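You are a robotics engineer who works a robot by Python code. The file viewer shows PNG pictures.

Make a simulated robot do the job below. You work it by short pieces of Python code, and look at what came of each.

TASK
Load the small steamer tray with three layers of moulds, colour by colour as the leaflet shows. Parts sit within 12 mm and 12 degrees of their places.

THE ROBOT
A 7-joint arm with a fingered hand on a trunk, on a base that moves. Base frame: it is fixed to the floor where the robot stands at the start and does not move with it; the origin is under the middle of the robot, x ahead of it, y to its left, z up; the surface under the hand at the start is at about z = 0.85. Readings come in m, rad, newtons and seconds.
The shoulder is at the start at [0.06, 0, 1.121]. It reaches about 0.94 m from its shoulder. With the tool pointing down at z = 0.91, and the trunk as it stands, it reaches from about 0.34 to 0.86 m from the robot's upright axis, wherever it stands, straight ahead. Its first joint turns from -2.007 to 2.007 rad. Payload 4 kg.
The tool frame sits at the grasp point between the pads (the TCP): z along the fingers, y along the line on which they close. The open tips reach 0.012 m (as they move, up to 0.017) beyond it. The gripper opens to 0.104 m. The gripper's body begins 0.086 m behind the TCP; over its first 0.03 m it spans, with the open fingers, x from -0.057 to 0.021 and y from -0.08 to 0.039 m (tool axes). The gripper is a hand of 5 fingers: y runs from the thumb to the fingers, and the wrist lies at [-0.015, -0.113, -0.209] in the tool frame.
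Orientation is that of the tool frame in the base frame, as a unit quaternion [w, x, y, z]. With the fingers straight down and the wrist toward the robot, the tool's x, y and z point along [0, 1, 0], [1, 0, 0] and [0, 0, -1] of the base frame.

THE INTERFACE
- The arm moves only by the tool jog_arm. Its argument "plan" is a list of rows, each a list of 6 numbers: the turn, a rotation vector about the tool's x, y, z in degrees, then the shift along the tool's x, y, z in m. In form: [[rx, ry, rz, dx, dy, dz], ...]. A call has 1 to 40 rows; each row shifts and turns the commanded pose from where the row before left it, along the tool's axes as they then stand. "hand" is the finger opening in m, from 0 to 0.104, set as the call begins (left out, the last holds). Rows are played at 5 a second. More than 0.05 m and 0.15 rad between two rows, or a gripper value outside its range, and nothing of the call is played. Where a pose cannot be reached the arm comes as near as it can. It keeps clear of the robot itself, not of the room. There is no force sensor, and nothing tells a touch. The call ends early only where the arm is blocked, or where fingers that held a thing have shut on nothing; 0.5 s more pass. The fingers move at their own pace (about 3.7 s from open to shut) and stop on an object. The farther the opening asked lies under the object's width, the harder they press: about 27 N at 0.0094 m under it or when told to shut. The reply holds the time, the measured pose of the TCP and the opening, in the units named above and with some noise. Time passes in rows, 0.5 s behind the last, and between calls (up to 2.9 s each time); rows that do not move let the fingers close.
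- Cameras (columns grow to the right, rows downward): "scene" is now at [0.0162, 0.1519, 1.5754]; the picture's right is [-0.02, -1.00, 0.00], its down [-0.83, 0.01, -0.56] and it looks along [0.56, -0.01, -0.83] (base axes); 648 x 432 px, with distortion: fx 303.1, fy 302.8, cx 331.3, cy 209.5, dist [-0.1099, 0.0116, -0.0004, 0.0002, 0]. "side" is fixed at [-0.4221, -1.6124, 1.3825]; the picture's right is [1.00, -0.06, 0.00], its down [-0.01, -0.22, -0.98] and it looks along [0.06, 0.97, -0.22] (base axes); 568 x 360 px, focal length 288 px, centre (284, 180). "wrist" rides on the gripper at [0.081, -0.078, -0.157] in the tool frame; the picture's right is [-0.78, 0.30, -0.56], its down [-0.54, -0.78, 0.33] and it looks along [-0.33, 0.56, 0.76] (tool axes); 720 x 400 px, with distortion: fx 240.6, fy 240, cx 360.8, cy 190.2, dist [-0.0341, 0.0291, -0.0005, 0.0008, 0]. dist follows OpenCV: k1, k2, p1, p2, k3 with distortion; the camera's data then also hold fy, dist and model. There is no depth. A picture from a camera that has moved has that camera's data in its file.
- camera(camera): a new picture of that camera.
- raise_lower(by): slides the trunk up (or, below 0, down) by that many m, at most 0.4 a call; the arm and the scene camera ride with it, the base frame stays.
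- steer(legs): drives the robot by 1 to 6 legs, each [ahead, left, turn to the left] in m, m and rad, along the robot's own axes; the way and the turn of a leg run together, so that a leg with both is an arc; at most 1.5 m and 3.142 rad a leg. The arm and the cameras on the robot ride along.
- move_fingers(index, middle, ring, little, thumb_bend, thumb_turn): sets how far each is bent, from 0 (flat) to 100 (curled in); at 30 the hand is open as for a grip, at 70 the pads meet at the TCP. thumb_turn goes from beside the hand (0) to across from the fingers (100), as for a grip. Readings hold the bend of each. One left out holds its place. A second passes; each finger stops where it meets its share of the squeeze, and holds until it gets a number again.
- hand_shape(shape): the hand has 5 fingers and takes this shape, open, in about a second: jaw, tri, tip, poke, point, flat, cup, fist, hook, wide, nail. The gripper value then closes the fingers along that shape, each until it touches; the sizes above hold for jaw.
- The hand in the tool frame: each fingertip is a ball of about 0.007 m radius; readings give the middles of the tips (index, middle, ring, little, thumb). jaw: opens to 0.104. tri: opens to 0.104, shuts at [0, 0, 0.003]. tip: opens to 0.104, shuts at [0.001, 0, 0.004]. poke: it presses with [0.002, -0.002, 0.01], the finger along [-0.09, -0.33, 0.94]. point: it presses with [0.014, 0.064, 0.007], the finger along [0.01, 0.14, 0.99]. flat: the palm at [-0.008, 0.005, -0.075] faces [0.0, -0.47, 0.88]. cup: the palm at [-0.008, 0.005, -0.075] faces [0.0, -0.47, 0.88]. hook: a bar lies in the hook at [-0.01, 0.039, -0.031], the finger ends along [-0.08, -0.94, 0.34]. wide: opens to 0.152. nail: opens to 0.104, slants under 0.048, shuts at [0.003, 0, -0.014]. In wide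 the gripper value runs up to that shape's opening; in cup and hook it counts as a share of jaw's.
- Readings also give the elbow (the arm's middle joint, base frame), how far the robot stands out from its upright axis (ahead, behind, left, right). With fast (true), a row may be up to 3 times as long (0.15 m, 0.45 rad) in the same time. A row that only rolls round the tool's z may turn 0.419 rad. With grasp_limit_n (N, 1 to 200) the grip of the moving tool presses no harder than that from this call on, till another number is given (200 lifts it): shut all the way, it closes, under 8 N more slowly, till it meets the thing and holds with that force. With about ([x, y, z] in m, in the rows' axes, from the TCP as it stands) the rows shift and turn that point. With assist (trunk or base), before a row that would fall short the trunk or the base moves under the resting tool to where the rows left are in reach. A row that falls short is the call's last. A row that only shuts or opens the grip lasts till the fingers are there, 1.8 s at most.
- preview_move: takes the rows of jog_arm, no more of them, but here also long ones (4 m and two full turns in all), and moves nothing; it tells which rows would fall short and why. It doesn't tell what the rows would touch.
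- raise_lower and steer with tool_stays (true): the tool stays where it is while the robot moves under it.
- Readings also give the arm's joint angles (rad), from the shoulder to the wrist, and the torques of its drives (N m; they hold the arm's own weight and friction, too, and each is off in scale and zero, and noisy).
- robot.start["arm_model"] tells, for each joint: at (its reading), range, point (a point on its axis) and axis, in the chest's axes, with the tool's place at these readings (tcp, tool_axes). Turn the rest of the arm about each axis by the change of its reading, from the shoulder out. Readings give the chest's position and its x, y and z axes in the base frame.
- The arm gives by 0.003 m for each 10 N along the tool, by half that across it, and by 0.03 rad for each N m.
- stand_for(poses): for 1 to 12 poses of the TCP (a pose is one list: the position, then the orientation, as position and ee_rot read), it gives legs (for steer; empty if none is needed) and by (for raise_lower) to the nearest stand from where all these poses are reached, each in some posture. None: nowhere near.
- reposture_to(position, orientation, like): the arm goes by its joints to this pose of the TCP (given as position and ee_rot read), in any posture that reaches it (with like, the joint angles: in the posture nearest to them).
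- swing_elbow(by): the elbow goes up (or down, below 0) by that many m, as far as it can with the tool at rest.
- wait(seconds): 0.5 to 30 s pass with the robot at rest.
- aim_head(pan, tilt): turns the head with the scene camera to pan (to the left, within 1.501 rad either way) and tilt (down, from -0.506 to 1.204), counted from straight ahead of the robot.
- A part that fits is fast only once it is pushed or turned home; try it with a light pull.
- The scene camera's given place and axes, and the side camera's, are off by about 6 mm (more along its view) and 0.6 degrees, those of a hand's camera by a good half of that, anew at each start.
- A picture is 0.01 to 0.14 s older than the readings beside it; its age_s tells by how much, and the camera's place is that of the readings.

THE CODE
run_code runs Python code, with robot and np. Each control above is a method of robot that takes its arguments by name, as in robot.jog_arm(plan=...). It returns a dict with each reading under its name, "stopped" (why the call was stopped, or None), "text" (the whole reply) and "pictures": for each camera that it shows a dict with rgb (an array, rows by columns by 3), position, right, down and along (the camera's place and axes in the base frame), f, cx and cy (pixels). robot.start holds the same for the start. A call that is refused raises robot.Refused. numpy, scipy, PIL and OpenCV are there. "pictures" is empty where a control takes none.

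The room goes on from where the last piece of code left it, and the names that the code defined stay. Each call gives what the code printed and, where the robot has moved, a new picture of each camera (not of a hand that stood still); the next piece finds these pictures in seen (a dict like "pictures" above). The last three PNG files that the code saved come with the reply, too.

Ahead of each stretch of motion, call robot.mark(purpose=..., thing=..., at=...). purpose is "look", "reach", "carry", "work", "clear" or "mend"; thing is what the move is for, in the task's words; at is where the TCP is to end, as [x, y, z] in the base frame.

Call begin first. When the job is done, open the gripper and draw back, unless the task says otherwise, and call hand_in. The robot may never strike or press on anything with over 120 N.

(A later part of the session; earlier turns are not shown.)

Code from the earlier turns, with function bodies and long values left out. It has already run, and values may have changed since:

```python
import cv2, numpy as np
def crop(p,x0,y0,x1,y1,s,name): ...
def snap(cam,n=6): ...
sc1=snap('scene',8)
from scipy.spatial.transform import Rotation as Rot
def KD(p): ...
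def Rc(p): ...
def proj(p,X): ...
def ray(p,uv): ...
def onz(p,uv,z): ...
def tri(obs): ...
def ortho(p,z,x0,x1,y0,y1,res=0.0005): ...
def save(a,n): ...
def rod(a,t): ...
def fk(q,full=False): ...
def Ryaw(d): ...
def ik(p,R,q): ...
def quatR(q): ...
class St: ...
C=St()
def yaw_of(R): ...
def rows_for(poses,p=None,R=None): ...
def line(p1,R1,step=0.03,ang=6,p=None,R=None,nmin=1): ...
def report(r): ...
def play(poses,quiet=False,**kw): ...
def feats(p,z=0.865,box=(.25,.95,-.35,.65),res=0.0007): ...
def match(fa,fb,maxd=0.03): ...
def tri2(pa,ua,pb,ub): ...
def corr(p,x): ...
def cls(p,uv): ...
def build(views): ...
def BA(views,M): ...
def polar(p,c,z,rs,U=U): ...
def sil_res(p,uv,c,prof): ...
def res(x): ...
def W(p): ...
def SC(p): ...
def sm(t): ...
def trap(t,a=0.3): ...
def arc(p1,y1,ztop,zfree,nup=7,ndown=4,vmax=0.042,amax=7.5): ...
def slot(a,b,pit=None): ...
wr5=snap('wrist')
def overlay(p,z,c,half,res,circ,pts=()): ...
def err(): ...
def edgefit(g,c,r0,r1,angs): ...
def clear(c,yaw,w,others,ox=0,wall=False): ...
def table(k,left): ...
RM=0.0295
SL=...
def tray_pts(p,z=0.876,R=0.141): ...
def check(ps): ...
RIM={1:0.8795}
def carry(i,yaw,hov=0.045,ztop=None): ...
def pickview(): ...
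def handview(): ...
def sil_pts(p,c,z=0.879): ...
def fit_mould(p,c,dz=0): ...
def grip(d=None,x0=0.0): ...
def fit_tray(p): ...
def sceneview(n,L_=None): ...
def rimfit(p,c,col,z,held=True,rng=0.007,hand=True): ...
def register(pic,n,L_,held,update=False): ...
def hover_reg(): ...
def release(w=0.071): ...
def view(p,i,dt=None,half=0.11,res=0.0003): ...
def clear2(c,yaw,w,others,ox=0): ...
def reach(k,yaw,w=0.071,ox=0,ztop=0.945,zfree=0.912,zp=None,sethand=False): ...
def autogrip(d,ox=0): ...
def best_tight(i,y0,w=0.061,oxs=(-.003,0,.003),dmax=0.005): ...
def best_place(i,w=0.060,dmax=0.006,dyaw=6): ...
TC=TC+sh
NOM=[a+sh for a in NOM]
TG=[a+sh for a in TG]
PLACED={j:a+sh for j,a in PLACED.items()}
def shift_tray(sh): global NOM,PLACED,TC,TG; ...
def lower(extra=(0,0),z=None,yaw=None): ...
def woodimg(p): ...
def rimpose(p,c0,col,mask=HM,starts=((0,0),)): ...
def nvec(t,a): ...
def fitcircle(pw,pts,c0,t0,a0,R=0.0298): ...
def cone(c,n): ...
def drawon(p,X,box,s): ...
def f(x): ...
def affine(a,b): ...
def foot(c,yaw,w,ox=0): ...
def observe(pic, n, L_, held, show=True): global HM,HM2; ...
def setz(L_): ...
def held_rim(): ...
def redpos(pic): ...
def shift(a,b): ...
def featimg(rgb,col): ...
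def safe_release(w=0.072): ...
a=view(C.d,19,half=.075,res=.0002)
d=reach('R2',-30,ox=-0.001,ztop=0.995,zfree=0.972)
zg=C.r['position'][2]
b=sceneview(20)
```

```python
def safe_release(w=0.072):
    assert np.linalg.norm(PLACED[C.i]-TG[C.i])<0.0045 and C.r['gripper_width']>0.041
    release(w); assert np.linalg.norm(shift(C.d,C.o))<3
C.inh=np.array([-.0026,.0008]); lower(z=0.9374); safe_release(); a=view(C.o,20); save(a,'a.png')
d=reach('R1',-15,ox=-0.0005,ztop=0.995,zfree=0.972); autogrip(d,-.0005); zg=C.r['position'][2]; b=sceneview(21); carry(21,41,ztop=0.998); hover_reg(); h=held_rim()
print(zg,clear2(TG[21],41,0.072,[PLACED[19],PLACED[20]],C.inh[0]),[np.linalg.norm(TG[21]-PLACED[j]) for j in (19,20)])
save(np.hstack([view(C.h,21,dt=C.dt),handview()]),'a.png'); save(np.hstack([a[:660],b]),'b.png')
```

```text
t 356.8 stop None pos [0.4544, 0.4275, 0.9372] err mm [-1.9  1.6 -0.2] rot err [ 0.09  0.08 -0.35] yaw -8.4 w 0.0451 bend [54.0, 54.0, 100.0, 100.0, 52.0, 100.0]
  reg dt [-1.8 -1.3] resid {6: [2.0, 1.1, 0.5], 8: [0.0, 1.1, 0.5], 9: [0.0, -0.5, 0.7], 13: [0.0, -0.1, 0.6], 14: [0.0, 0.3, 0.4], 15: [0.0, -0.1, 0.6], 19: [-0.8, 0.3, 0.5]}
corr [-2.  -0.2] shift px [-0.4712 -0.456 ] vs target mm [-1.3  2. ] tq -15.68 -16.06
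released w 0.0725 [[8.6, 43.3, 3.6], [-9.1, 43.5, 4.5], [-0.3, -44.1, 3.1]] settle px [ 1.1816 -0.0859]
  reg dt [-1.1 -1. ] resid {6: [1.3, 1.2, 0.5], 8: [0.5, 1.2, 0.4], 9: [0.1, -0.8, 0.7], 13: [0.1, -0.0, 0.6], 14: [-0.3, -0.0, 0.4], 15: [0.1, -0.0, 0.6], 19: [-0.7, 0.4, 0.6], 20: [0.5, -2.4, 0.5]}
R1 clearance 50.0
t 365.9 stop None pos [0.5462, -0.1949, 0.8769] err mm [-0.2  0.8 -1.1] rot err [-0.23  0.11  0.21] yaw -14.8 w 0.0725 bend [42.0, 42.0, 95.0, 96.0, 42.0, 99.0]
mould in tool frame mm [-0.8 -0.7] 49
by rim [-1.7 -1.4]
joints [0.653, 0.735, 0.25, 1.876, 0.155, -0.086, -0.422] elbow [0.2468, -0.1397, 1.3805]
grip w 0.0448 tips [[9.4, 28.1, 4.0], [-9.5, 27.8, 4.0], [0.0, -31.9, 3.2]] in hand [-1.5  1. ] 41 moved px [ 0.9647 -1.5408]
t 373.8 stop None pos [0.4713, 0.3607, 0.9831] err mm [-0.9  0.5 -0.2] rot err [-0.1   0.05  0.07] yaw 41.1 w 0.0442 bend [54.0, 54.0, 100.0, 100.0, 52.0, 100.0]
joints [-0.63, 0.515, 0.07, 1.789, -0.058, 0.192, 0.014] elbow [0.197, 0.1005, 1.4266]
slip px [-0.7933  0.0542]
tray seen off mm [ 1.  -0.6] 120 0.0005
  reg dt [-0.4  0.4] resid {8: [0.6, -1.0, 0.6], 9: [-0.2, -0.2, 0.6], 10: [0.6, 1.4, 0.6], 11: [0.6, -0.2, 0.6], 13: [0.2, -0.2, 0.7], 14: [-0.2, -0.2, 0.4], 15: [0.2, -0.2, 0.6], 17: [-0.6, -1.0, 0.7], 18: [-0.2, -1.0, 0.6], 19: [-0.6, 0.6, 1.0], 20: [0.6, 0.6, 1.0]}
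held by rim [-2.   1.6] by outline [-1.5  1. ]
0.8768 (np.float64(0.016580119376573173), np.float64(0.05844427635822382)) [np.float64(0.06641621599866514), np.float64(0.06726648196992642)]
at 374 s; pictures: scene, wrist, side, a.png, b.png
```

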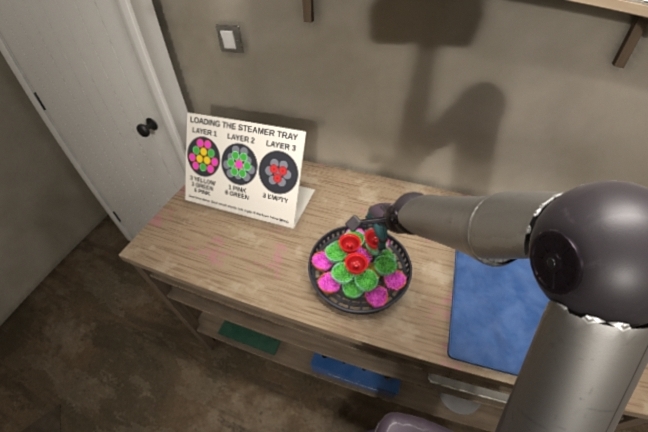

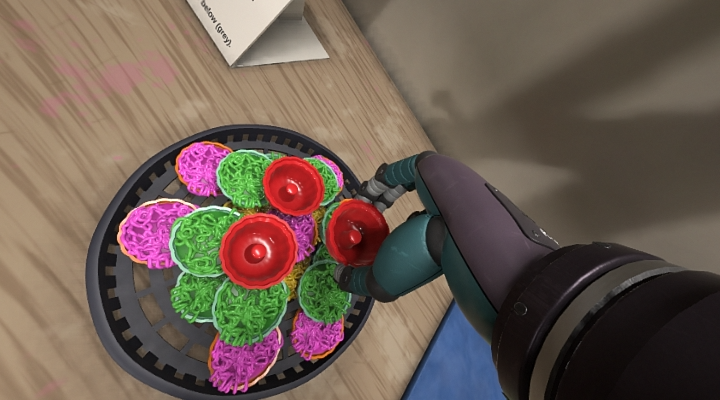

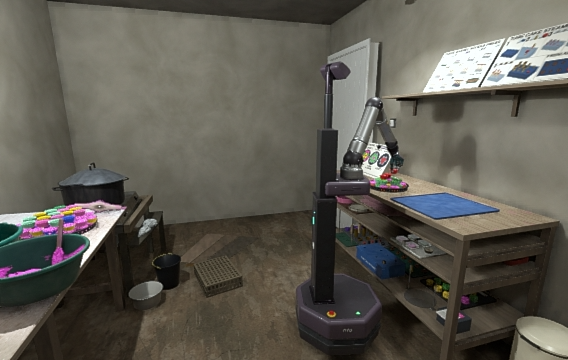

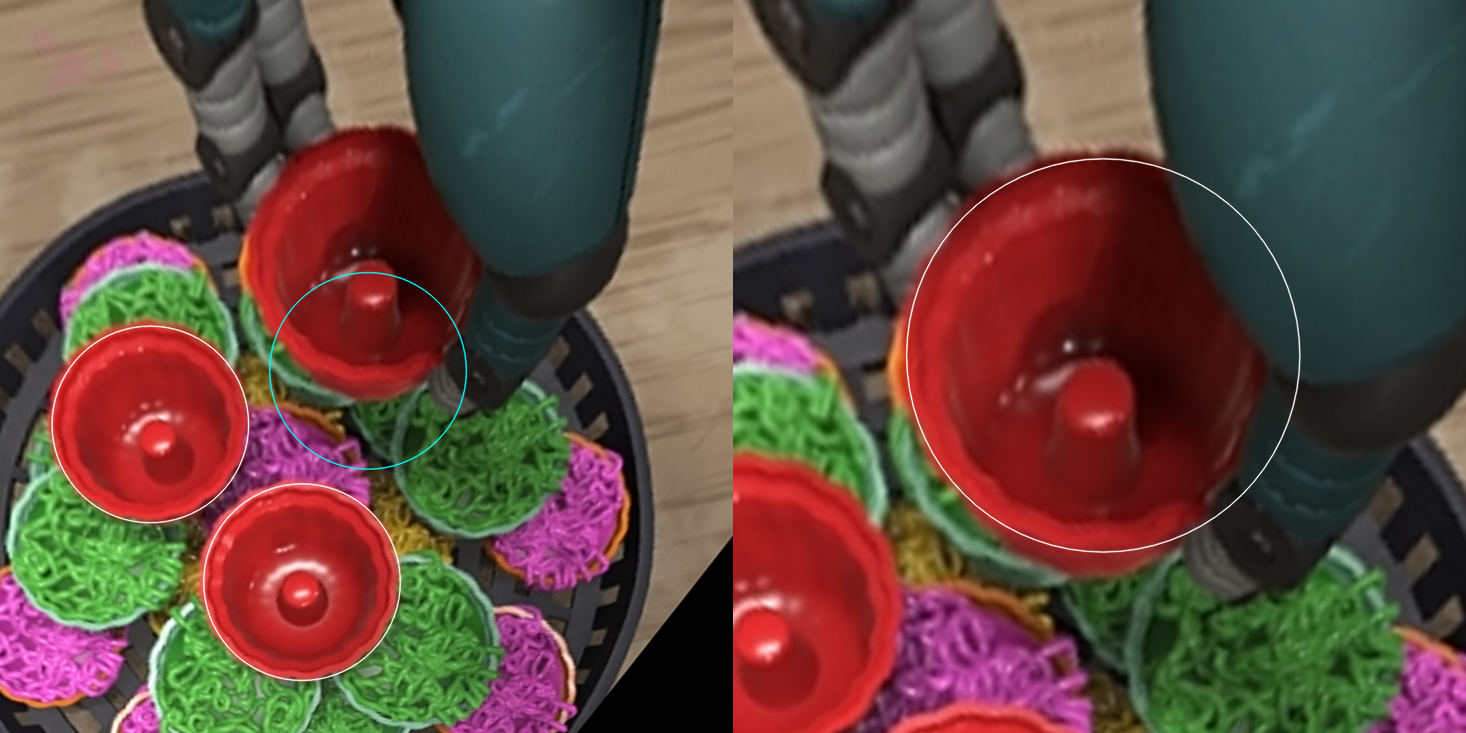

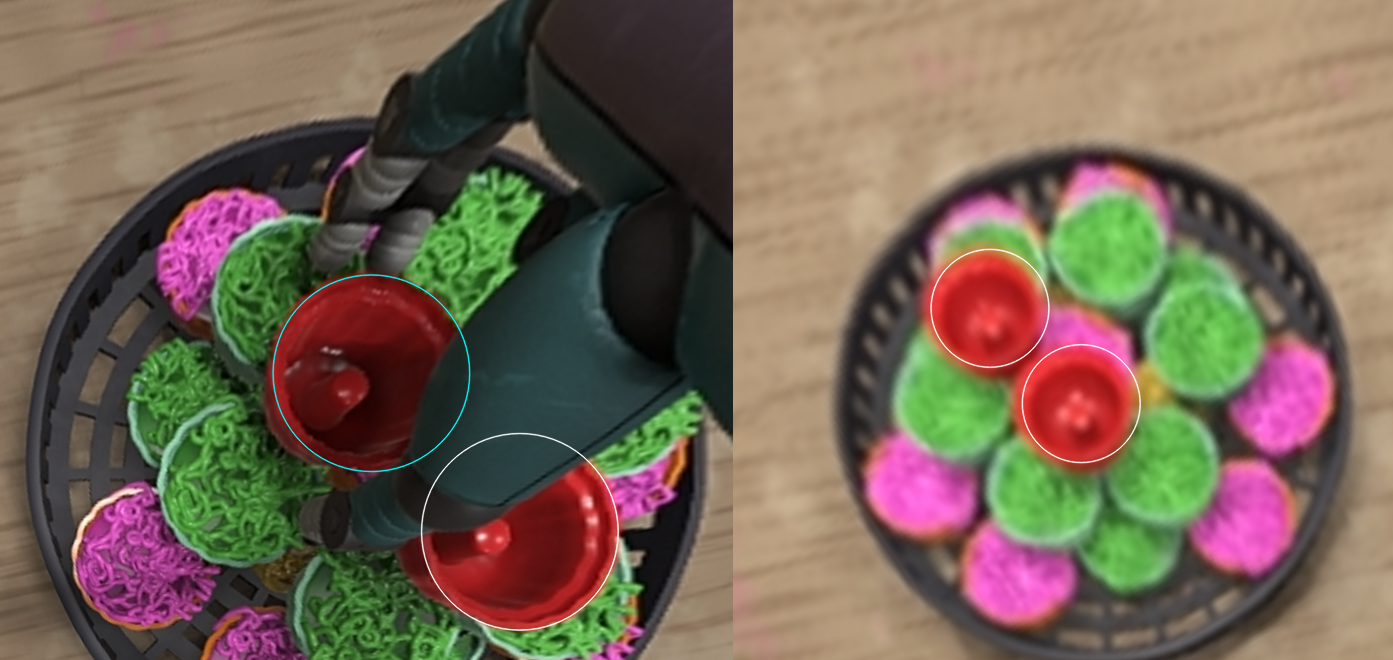

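```python
C.inh=np.array([-.0016,.0013]); lower(z=0.9372); safe_release()
r=play(line(np.r_[C.p[:2],1.02],C.R,step=0.02)); fin=snap('wrist',5)
dt,o=register(fin,22,3,False,True)
if 21 in o: PLACED[21]=o[21][0]-dt
tc=fit_tray(W(fin))[0]-dt; print('tray centre vs pattern centre mm',(tc-TC)*1e3)
print({j:(SL[j][0]+str(SL[j][1]),round(float(np.linalg.norm(PLACED[j]-NOM[j]-(tc-TC))*1e3),1)) for j in sorted(PLACED)})
save(np.hstack([overlay(W(fin),RIM[L_],TC+dt,.15,.0006,[(NOM[j]+dt,RM,(255,255,255)) for j in range(22) if SL[j][1]==L_]) for L_ in (1,2,3)]),'a.png')
```

```text
t 375.3 stop None pos [0.4704, 0.3594, 0.9376] err mm [-0.9 -0.1  0.4] rot err [-0.1   0.05  0.07] yaw 41.1 w 0.0437 bend [54.0, 54.0, 100.0, 100.0, 52.0, 100.0]
  reg dt [0.8 1. ] resid {8: [0.2, -1.2, 0.6], 9: [0.6, -0.0, 0.6], 10: [0.6, 2.0, 0.4], 11: [0.2, -0.0, 0.6], 13: [-0.2, -0.4, 0.6], 15: [0.2, -0.4, 0.6], 17: [-0.6, -0.4, 0.7], 18: [-0.2, -0.4, 0.5], 19: [-0.2, 0.4, 0.9], 20: [0.2, 0.4, 1.0]}
corr [-0.9 -0.7] shift px [0.8692 0.43  ] vs target mm [-1.9 -1.9] tq -14.24 -14.9
released w 0.0744 [[9.1, 42.9, 4.1], [-8.0, 43.2, 4.9], [-1.2, -43.8, 2.6]] settle px [0. 0.]
  reg dt [0.8 1.1] resid {8: [0.2, -0.9, 0.6], 9: [-0.2, 0.3, 0.6], 10: [0.6, 1.9, 0.4], 11: [0.6, -0.1, 0.6], 13: [-0.2, 0.3, 0.6], 15: [0.2, -0.1, 0.6], 17: [-0.6, -0.5, 0.7], 18: [-0.2, -0.5, 0.5], 19: [-0.2, -0.1, 1.0], 20: [0.2, 0.3, 1.0], 21: [1.4, -0.1, 0.5]}
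t 378.6 stop None pos [0.4707, 0.3594, 1.0179] err mm [-0.6 -0.1 -2.1] rot err [-0.21  0.1   0.07] yaw 41.1 w 0.0744 bend [42.0, 42.0, 95.0, 96.0, 41.0, 99.0]
  reg dt [-0.8  0.9] resid {8: [0.6, -1.1, 0.6], 9: [0.2, 0.5, 0.6], 10: [0.6, 1.7, 0.6], 11: [1.0, 0.1, 0.6], 13: [0.6, -0.3, 0.7], 14: [-0.2, 0.1, 0.5], 15: [0.6, 0.1, 0.6], 16: [-1.0, -0.3, 0.5], 17: [0.2, 0.1, 0.7], 18: [0.2, -0.3, 0.5], 19: [-0.2, 0.5, 1.0], 20: [-0.2, -0.3, 1.0], 21: [0.6, 1.3, 1.0]}
tray centre vs pattern centre mm [ 1.3205 -0.506 ]
{0: ('Y1', 1.2), 1: ('Y1', 1.6), 2: ('Y1', 2.4), 3: ('G1', 1.9), 4: ('G1', 0.8), 5: ('G1', 2.6), 6: ('P1', 3.1), 7: ('P1', 2.9), 8: ('P1', 6.4), 9: ('P1', 6.2), 10: ('P1', 7.1), 11: ('P1', 5.0), 12: ('P2', 2.4), 13: ('G2', 4.3), 14: ('G2', 3.0), 15: ('G2', 3.2), 16: ('G2', 1.8), 17: ('G2', 5.7), 18: ('G2', 4.7), 19: ('R3', 3.4), 20: ('R3', 3.3), 21: ('R3', 1.4)}
at 379 s; pictures: scene, wrist, side, a.png
```

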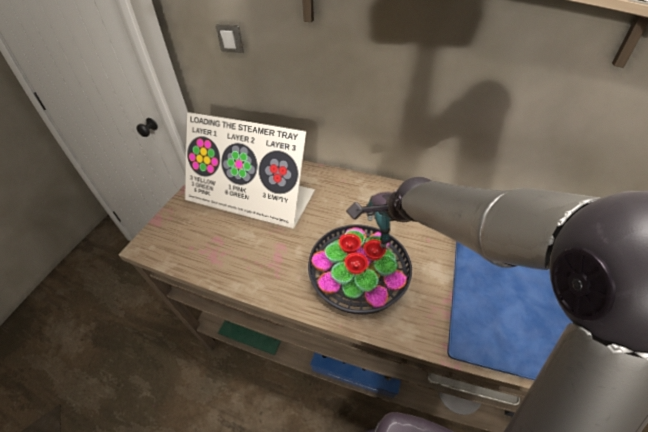

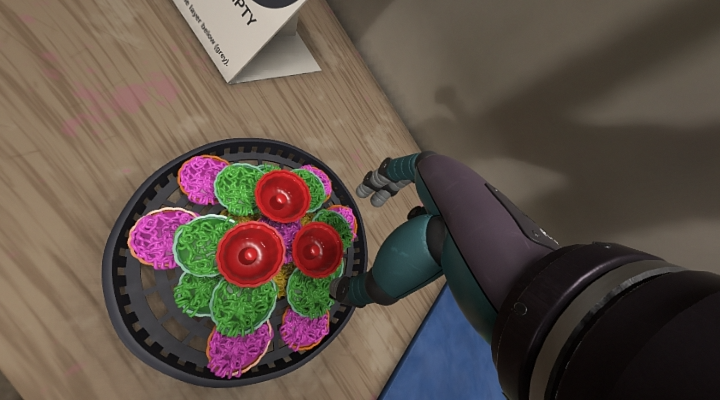

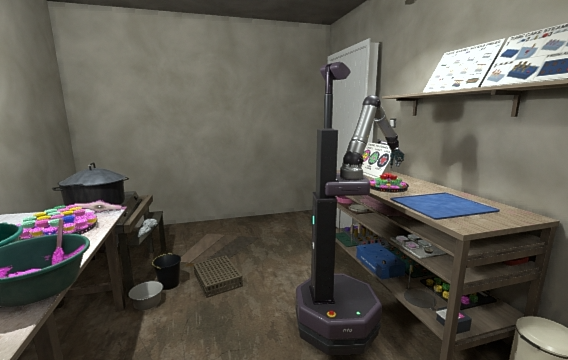

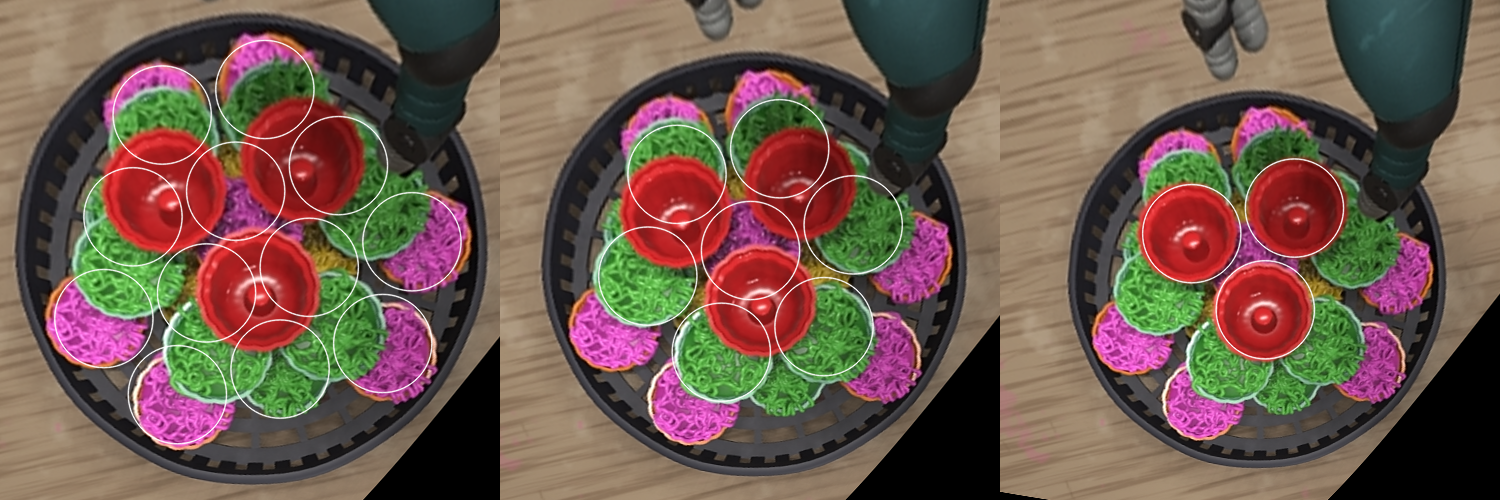

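```python
ps=line([0.50,0.10,1.10],Ryaw(12)); check(ps)
robot.mark(purpose='clear',thing='loaded steamer tray',at=[0.50,0.10,1.10])
r=play(ps,hand=0.104)
ang=np.radians(np.arange(0,360,.25)); UU=np.c_[np.cos(ang),np.sin(ang)]
for nm,pic,c in(('start',wr5,np.array([.445,.385])),('end',fin,tc+dt)):
    im,_=polar(woodimg(W(pic)),c,0.850,np.arange(.113,.119,.001),UU); w=im[...,0].mean(1)
    ph=np.angle(-(w*np.exp(24j*ang)).sum()); print(nm,'spoke angle',15+np.degrees(ph)/24)
e_=onz(SC(sc1),np.array([[245,514],[1290,828]])/2-.25,0.848); print('table edge',np.degrees(np.arctan2(e_[1,0]-e_[0,0],e_[0,1]-e_[1,1])))
for ta in (12,13,14,15,16):
    Rz=Rot.from_euler('z',ta-14,degrees=True).as_matrix()[:2,:2]
    print(ta,'worst mm',round(max(np.linalg.norm(PLACED[j]-tc-Rz@(NOM[j]-TC)) for j in range(22))*1e3,1))
b=sceneview(22); sdl=snap('side',6)
save(np.hstack([b,cv2.resize(sdl['rgb'][155:199,365:420],None,fx=15,fy=15,interpolation=cv2.INTER_CUBIC)[:b.shape[0]]]),'a.png')
```

```text
t 381.8 stop None pos [0.4988, 0.1013, 1.0985] err mm [-1.2  1.3 -1.5] rot err [ 0.09 -0.07  0.02] yaw 12.0 w 0.1041 bend [30.0, 30.0, 95.0, 96.0, 33.0, 97.0]
start spoke angle 15.391876178468781
end spoke angle 15.901893896100068
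table edge 13.05016761102672
12 worst mm 9.5
13 worst mm 7.9
14 worst mm 7.1
15 worst mm 8.2
16 worst mm 9.6
at 382 s; pictures: scene, wrist, side, a.png
```

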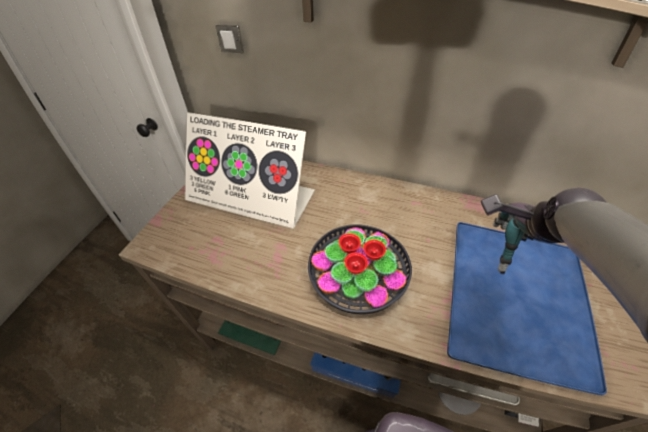

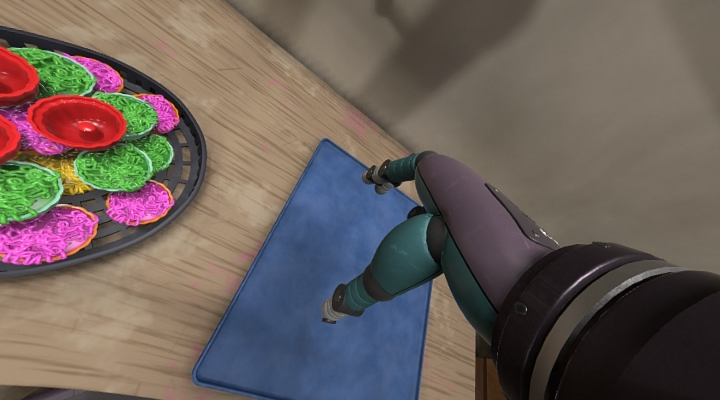

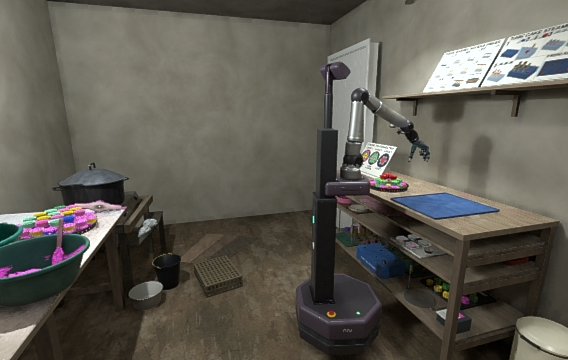

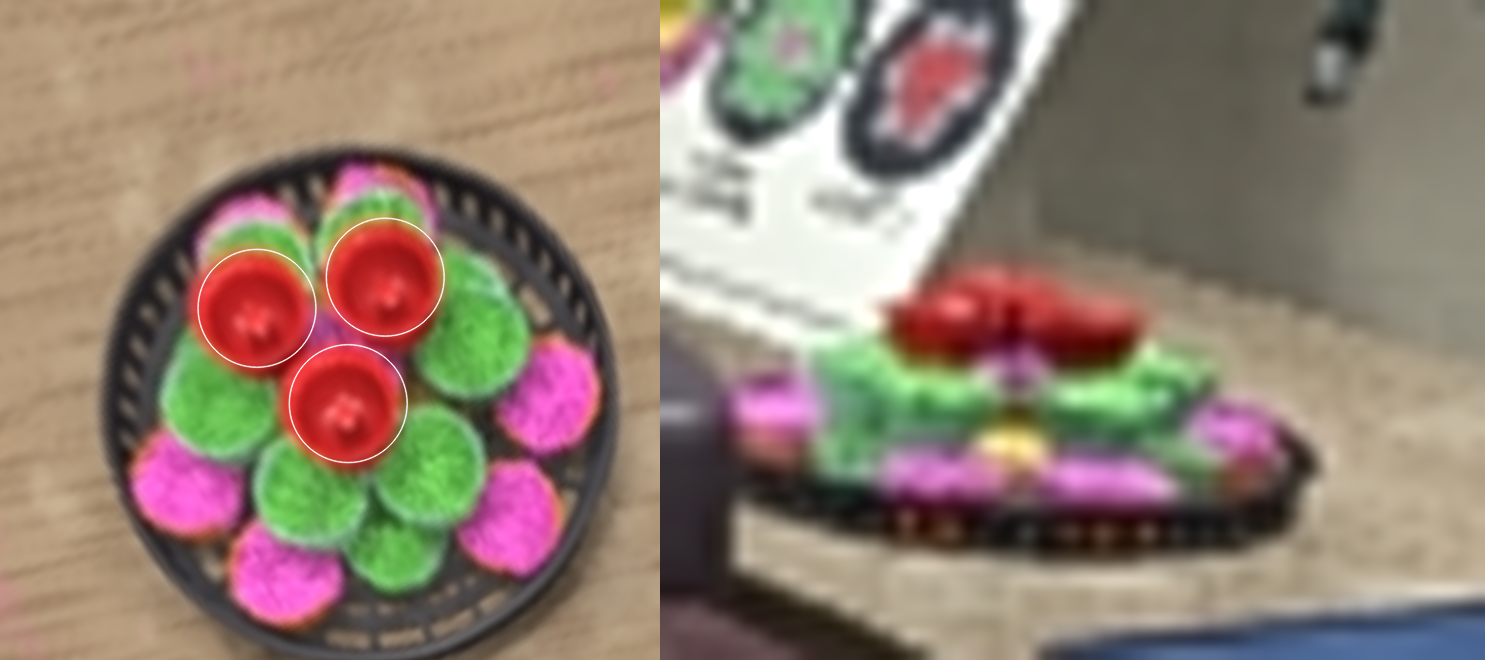

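Request:
hand_in()

```text
Handed in.
```

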